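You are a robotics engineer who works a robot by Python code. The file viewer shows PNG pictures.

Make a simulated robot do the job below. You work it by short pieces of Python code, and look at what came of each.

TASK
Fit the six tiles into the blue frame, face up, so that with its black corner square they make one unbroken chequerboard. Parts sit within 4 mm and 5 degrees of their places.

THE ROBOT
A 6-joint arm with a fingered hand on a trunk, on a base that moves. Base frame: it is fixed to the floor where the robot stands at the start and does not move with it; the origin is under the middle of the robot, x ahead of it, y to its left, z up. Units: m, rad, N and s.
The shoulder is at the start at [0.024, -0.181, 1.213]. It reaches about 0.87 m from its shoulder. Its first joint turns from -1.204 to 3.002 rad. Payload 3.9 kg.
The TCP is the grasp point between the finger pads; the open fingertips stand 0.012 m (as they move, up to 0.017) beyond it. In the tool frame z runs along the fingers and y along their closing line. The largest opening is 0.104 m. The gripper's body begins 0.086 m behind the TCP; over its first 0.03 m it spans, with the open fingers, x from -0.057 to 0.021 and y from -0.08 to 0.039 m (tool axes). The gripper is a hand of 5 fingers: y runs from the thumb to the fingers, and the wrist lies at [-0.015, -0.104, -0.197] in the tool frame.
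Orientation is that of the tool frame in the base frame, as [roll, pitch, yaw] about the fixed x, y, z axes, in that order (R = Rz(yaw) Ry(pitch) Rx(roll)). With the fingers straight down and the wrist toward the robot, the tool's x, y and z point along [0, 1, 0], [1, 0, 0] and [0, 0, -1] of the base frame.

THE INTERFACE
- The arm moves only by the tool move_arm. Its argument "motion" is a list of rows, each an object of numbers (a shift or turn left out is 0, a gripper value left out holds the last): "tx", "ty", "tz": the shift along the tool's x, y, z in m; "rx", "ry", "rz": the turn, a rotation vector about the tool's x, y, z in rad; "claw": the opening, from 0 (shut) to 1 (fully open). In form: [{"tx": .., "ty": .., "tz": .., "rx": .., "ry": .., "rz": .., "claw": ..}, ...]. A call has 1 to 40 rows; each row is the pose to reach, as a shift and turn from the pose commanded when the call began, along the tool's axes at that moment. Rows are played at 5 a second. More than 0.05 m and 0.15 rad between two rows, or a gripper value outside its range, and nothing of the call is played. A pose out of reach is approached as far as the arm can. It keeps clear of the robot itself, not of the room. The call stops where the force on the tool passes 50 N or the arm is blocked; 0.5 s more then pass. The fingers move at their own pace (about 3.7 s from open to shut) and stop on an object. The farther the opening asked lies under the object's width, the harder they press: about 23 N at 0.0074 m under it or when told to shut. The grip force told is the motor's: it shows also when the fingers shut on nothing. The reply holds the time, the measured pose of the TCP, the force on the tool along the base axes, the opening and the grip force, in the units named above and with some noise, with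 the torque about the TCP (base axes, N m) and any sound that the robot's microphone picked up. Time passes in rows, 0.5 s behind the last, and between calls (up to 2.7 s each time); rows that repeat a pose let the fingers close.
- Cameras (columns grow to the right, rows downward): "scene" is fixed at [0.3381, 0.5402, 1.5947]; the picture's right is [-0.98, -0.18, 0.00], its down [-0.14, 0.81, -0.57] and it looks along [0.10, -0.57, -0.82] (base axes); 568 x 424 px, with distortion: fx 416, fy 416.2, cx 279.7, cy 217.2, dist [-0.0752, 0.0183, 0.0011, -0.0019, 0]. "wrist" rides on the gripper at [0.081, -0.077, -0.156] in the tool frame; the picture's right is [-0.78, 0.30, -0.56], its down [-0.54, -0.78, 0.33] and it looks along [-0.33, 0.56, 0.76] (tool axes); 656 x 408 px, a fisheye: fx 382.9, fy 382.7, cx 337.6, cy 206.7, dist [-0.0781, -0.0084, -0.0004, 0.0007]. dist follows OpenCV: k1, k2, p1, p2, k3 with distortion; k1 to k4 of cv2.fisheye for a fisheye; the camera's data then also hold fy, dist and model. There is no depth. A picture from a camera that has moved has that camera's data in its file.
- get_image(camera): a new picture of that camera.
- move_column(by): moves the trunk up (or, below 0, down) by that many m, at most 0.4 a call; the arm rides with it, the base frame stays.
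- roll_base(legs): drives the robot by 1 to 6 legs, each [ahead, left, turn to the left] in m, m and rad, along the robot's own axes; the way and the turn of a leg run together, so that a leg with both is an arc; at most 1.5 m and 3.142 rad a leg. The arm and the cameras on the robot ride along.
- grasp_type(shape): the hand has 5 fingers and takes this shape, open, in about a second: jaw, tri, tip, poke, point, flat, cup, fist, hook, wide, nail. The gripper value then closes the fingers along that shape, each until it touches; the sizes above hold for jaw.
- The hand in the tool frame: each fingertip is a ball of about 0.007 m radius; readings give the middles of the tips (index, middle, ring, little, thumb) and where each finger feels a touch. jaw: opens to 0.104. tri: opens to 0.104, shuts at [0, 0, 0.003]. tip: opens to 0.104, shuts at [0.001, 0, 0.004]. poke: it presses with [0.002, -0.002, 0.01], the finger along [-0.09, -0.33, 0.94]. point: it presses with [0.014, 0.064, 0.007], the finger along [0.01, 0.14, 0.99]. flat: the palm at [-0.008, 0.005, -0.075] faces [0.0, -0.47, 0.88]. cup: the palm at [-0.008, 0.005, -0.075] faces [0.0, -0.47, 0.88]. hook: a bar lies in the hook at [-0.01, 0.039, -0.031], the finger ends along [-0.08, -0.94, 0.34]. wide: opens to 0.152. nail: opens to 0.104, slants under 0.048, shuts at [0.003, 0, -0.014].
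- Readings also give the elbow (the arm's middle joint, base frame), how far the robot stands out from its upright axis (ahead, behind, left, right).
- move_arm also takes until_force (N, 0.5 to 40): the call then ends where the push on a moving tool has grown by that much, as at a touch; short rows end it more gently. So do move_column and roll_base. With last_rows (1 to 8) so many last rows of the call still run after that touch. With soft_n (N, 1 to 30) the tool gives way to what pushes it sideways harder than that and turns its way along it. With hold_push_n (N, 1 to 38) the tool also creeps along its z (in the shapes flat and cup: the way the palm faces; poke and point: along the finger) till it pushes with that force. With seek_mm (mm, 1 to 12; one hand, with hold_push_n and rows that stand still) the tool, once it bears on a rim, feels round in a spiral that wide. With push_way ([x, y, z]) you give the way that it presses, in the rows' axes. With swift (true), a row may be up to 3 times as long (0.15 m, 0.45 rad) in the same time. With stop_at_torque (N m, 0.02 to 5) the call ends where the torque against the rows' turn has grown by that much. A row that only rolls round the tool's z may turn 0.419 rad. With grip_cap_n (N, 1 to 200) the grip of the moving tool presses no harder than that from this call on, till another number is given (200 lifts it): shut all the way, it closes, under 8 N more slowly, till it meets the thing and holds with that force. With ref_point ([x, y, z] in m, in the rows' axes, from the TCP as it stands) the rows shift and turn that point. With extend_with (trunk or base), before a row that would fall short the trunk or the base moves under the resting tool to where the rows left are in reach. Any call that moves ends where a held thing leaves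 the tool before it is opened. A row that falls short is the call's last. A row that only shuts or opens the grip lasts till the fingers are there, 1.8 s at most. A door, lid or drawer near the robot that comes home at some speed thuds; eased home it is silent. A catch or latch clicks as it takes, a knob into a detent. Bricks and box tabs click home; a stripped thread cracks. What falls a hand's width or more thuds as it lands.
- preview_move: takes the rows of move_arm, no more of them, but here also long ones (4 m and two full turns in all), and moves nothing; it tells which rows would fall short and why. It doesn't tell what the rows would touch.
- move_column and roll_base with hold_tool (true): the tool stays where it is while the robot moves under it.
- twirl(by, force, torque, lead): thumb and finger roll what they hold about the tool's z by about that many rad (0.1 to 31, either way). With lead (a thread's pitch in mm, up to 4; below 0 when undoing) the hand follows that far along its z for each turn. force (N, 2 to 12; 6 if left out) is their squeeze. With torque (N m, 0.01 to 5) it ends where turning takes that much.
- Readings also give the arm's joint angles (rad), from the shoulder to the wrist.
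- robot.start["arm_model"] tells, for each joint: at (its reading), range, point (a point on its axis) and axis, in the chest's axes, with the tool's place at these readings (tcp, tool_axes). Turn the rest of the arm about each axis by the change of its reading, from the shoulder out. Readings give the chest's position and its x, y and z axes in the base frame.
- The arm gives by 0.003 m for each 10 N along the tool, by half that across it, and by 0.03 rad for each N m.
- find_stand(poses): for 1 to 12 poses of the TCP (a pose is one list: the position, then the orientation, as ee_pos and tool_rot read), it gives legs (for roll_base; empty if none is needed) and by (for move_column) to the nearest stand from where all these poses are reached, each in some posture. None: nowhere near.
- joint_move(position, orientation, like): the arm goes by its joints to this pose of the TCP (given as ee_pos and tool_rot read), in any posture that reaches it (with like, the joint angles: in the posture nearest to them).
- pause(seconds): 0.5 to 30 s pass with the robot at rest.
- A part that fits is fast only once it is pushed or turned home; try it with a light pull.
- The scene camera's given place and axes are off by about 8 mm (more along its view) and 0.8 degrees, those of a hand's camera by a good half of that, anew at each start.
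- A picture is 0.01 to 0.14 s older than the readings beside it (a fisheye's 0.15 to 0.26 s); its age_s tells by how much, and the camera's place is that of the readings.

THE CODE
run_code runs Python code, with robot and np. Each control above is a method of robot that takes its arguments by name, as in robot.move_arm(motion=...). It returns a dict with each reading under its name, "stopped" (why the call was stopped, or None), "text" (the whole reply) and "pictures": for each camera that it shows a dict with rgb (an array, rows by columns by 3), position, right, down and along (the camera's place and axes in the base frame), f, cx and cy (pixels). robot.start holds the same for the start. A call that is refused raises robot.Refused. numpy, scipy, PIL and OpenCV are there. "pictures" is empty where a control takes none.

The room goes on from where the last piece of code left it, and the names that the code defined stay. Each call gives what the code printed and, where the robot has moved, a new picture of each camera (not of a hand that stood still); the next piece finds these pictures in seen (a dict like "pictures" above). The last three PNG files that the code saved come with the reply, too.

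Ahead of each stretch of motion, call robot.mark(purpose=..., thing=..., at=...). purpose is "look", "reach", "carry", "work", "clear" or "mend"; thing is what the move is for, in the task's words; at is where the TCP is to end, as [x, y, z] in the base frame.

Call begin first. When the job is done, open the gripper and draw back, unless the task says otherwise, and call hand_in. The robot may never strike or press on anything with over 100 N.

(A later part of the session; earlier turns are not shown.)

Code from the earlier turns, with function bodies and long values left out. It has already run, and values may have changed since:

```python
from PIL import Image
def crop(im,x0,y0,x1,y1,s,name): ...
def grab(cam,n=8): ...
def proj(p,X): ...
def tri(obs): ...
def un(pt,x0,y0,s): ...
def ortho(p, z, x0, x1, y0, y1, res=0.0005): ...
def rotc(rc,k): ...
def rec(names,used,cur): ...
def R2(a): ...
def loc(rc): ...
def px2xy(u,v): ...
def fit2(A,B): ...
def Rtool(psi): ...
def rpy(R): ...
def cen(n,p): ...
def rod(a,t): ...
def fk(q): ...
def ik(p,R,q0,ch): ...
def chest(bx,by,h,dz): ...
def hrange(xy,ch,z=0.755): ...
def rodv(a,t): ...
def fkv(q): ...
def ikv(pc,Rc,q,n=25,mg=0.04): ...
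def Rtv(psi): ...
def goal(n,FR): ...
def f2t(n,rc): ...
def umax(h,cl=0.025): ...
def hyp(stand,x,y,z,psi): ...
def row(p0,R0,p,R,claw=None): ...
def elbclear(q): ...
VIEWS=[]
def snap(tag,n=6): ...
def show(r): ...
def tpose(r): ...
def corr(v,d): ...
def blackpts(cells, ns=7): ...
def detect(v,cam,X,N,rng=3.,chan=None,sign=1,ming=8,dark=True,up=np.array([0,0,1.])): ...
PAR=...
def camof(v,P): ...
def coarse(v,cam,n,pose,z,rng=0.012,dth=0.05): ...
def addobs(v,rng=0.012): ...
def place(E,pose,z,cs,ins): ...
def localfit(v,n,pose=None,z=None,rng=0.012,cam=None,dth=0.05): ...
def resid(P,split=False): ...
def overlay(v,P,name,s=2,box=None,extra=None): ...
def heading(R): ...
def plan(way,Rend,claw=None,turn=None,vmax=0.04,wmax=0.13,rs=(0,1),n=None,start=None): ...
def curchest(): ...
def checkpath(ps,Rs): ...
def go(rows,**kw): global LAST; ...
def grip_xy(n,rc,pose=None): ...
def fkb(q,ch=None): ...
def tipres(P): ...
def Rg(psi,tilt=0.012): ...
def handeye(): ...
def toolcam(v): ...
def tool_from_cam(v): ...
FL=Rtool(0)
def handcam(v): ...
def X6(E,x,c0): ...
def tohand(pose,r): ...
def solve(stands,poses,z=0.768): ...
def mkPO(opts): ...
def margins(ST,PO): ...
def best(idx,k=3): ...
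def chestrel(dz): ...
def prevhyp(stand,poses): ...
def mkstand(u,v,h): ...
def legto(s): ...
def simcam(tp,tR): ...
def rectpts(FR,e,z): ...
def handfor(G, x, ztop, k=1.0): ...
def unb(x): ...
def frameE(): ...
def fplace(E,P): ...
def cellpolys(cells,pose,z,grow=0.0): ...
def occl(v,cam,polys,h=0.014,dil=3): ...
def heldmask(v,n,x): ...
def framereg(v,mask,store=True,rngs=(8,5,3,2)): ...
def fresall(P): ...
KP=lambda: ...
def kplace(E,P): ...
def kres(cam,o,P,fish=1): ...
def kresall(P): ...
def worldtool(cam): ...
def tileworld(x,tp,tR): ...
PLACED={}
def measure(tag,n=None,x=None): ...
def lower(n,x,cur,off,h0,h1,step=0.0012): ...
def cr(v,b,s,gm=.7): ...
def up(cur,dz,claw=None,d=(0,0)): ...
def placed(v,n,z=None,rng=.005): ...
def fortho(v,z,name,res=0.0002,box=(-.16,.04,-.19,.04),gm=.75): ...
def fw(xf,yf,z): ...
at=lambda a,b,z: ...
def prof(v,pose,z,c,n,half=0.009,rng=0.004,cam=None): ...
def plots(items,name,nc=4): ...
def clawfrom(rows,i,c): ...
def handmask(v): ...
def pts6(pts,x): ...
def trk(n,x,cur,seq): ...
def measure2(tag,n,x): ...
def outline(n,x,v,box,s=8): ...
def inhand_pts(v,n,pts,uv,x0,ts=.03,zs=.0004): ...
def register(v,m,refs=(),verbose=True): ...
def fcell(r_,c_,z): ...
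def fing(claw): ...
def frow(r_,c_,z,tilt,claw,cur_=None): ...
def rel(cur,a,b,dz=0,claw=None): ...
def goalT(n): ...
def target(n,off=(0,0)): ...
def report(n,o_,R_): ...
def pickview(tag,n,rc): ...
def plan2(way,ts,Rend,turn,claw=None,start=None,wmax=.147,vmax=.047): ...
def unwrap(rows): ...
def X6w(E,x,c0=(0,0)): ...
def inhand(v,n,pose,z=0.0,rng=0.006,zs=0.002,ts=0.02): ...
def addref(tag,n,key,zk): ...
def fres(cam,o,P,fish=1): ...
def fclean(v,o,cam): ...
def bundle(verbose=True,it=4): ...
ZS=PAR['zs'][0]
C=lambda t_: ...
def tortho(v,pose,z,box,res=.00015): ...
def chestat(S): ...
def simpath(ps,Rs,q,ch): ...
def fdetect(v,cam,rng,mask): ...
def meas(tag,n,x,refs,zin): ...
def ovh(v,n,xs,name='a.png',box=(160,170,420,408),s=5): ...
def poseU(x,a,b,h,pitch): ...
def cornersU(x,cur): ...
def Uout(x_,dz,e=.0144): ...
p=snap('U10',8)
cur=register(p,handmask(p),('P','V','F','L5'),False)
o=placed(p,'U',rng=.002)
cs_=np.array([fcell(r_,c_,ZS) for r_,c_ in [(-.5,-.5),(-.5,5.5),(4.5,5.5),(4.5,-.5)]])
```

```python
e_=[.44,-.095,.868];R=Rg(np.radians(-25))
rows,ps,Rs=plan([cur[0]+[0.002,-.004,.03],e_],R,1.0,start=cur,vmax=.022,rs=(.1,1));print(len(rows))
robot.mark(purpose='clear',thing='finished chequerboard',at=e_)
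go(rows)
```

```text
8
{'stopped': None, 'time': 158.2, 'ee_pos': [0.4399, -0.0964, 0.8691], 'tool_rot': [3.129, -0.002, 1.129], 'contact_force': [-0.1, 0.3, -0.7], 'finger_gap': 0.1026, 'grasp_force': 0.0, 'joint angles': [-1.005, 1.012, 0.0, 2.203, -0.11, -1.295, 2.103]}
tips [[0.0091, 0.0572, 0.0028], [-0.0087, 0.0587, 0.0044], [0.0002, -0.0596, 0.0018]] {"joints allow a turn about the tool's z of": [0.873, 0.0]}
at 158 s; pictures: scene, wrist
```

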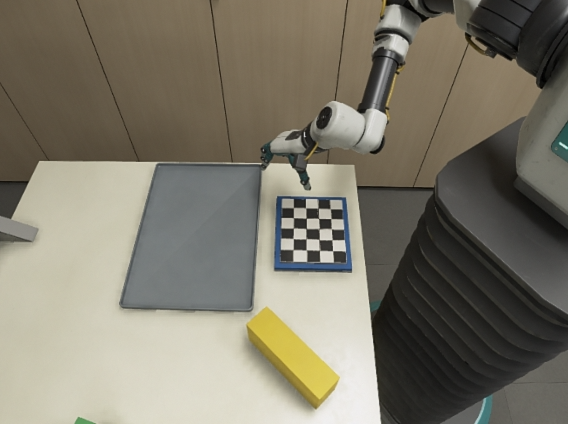

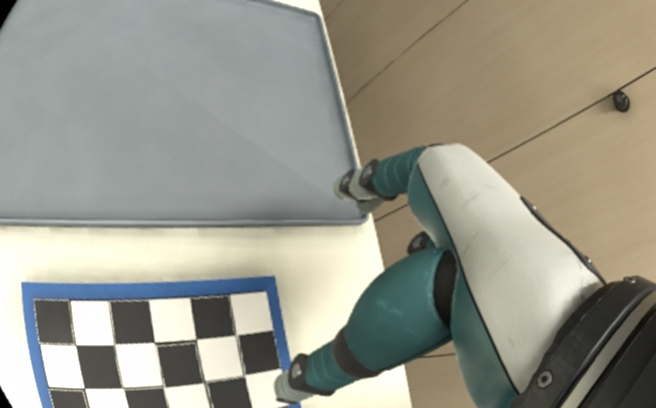

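```python
p=snap('END',10);cur=register(p,handmask(p),('V','F','U','L4'),False)
for n_ in ['F','U','L4','V']: placed(p,n_,rng=.002)
crop(p['rgb'],0,260,320,408,4,'a.png')
s_=grab('scene',16);crop(s_['rgb'],262,185,362,280,10,'b.png')
sv=[v for v in VIEWS if v['model']!='fisheye'][0];s_['tag']=sv['tag'];s_['m2']=np.zeros(s_['rgb'].shape[:2],bool)
print('scene')
for n_ in ['F','U','L4','V','P','L5']:
    try: placed(s_,n_,rng=.003)
    except Exception as e: print(n_,e)
s0=robot.start['pictures']['scene']['rgb']
Image.fromarray(np.concatenate([s0,np.clip(s_['rgb'],0,255).astype(np.uint8)],1)).save('c.png')
```

```text
F edges 61 rms 0.28 free z,tilt [ 0.7723 -0.0067 -0.0405]
  F  (2,2): up -0.3 left -0.5 | (2,1): up -0.0 left -0.5 | (1,1): up -0.0 left -0.7 | (1,0): up 0.2 left -0.7 | (0,1): up -0.0 left -1.0 | yaw -0.53
U edges 83 rms 0.56 free z,tilt [ 0.7736 -0.0723  0.091 ]
  U  (0,4): up -0.2 left -0.5 | (1,4): up -0.2 left -0.3 | (0,3): up -0.0 left -0.5 | (0,2): up 0.2 left -0.5 | (1,2): up 0.2 left -0.3 | yaw -0.36
L4 edges 70 rms 0.33 free z,tilt [0.7713 0.0031 0.0262]
  L4  (0,5): up 0.2 left -1.0 | (1,5): up 0.2 left -0.9 | (2,5): up 0.2 left -0.8 | (2,4): up 0.3 left -0.8 | yaw -0.12
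V edges 42 rms 0.31 free z,tilt [ 0.7702 -0.0298 -0.047 ]
  V  (3,5): up -1.5 left 0.5 | (3,4): up -1.5 left 0.5 | (3,3): up -1.5 left 0.5 | (2,3): up -1.5 left 0.5 | (1,3): up -1.5 left 0.5 | yaw -0.0
Traceback (most recent call last):
  File "code120", line 5, in <module>
    sv=[v for v in VIEWS if v['model']!='fisheye'][0];s_['tag']=sv['tag'];s_['m2']=np.zeros(s_['rgb'].shape[:2],bool)
       ~~~~~~~~~~~~~~~~~~~~~~~~~~~~~~~~~~~~~~~~~~~^^^
IndexError: list index out of range
at 158 s; pictures: a.png, b.png
```

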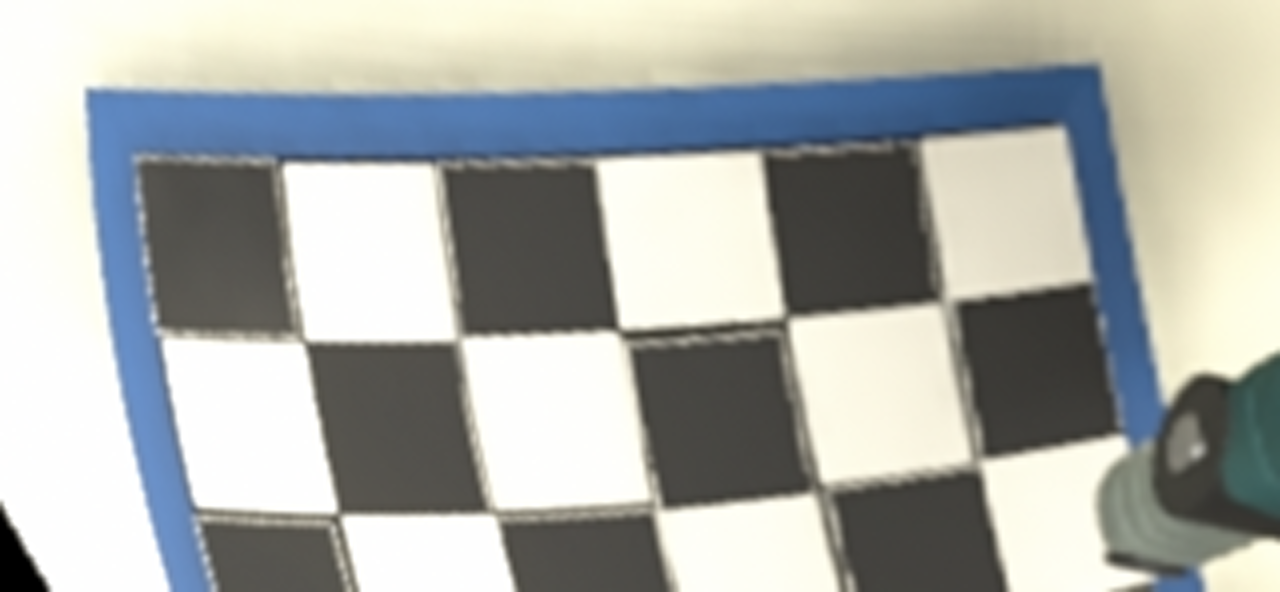

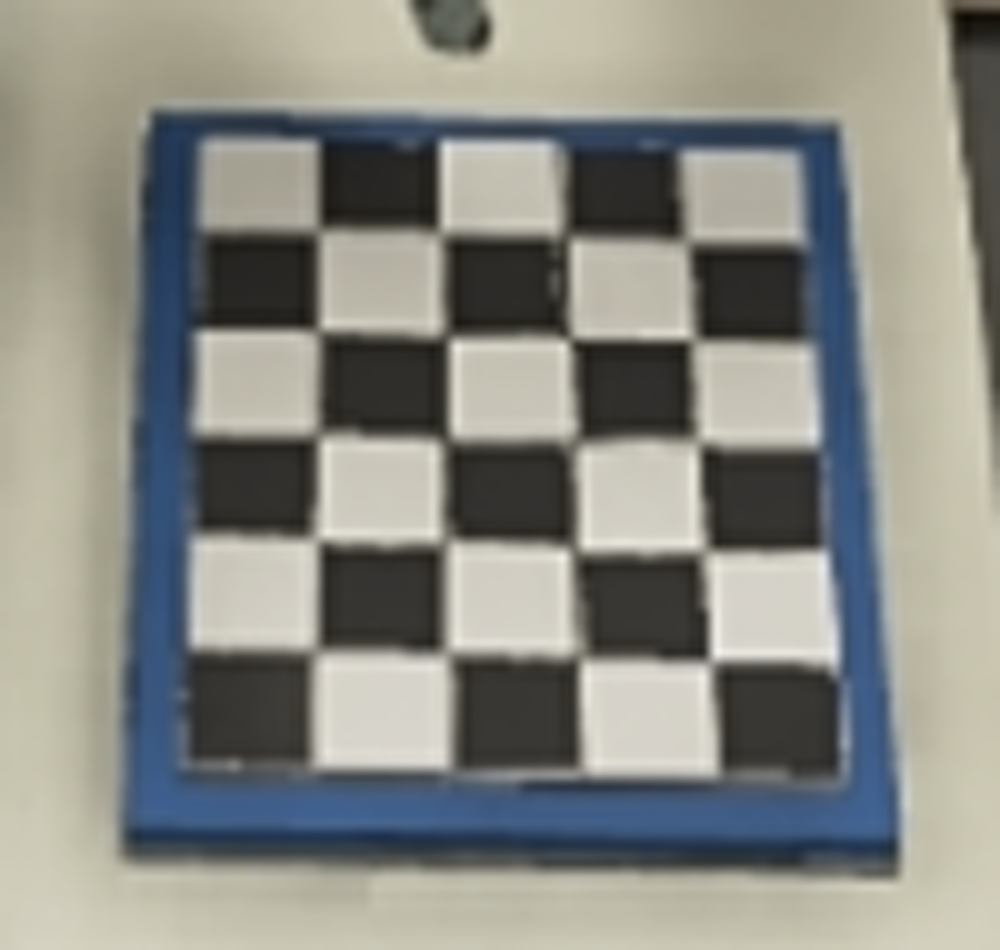

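```python
s_['m2']=np.zeros(s_['rgb'].shape[:2],bool);s_['tag']='SE';PAR['vSE']=np.zeros(6)
for n_ in ['F','U','L4','V','P','L5']:
    try: placed(s_,n_,rng=.003)
    except Exception as e: print(n_,repr(e))
s0=np.asarray(robot.start['pictures']['scene']['rgb']).astype(np.uint8)
Image.fromarray(np.concatenate([s0,np.clip(s_['rgb'],0,255).astype(np.uint8)],1)).save('c.png')
```

```text
F edges 88 rms 0.47 free z,tilt [ 0.8221  0.0149 -0.0717]
  F  (2,2): up -1.2 left -0.6 | (2,1): up -1.2 left -0.6 | (1,1): up -1.2 left -0.7 | (1,0): up -1.2 left -0.7 | (0,1): up -1.2 left -0.7 | yaw -0.07
U edges 88 rms 0.25 free z,tilt [ 0.7858 -0.0256 -0.0011]
  U  (0,4): up -2.0 left -0.2 | (1,4): up -2.0 left 0.1 | (0,3): up -1.7 left -0.2 | (0,2): up -1.4 left -0.2 | (1,2): up -1.4 left 0.1 | yaw -0.61
L4 edges 88 rms 0.53 free z,tilt [ 0.8487 -0.0299  0.1315]
  L4  (0,5): up -1.2 left -0.3 | (1,5): up -1.2 left -0.1 | (2,5): up -1.2 left 0.0 | (2,4): up -1.1 left 0.0 | yaw -0.24
V edges 132 rms 0.43 free z,tilt [ 0.8098  0.031  -0.0377]
  V  (3,5): up -2.0 left 0.3 | (3,4): up -2.1 left 0.3 | (3,3): up -2.3 left 0.3 | (2,3): up -2.3 left 0.4 | (1,3): up -2.3 left 0.6 | yaw 0.3
P edges 132 rms 0.36 free z,tilt [ 0.7937 -0.0165 -0.0304]
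  P  (2,0): up -1.2 left 0.2 | (3,0): up -1.2 left 0.2 | (4,0): up -1.2 left 0.3 | (3,1): up -1.3 left 0.2 | (4,1): up -1.3 left 0.3 | yaw -0.06
L5 edges 88 rms 0.19 free z,tilt [ 0.7884 -0.0146  0.0115]
  L5  (4,5): up -0.7 left 0.9 | (4,4): up -0.9 left 0.9 | (4,3): up -1.0 left 0.9 | (4,2): up -1.2 left 0.9 | (3,2): up -1.2 left 1.1 | yaw 0.38
at 158 s; pictures: c.png
```

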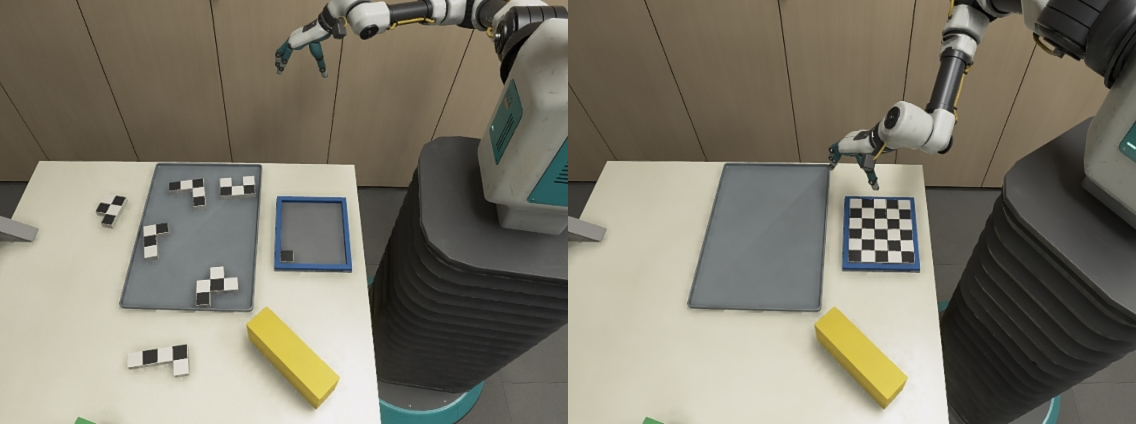

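Request:
hand_in()

```text
Handed in.
```

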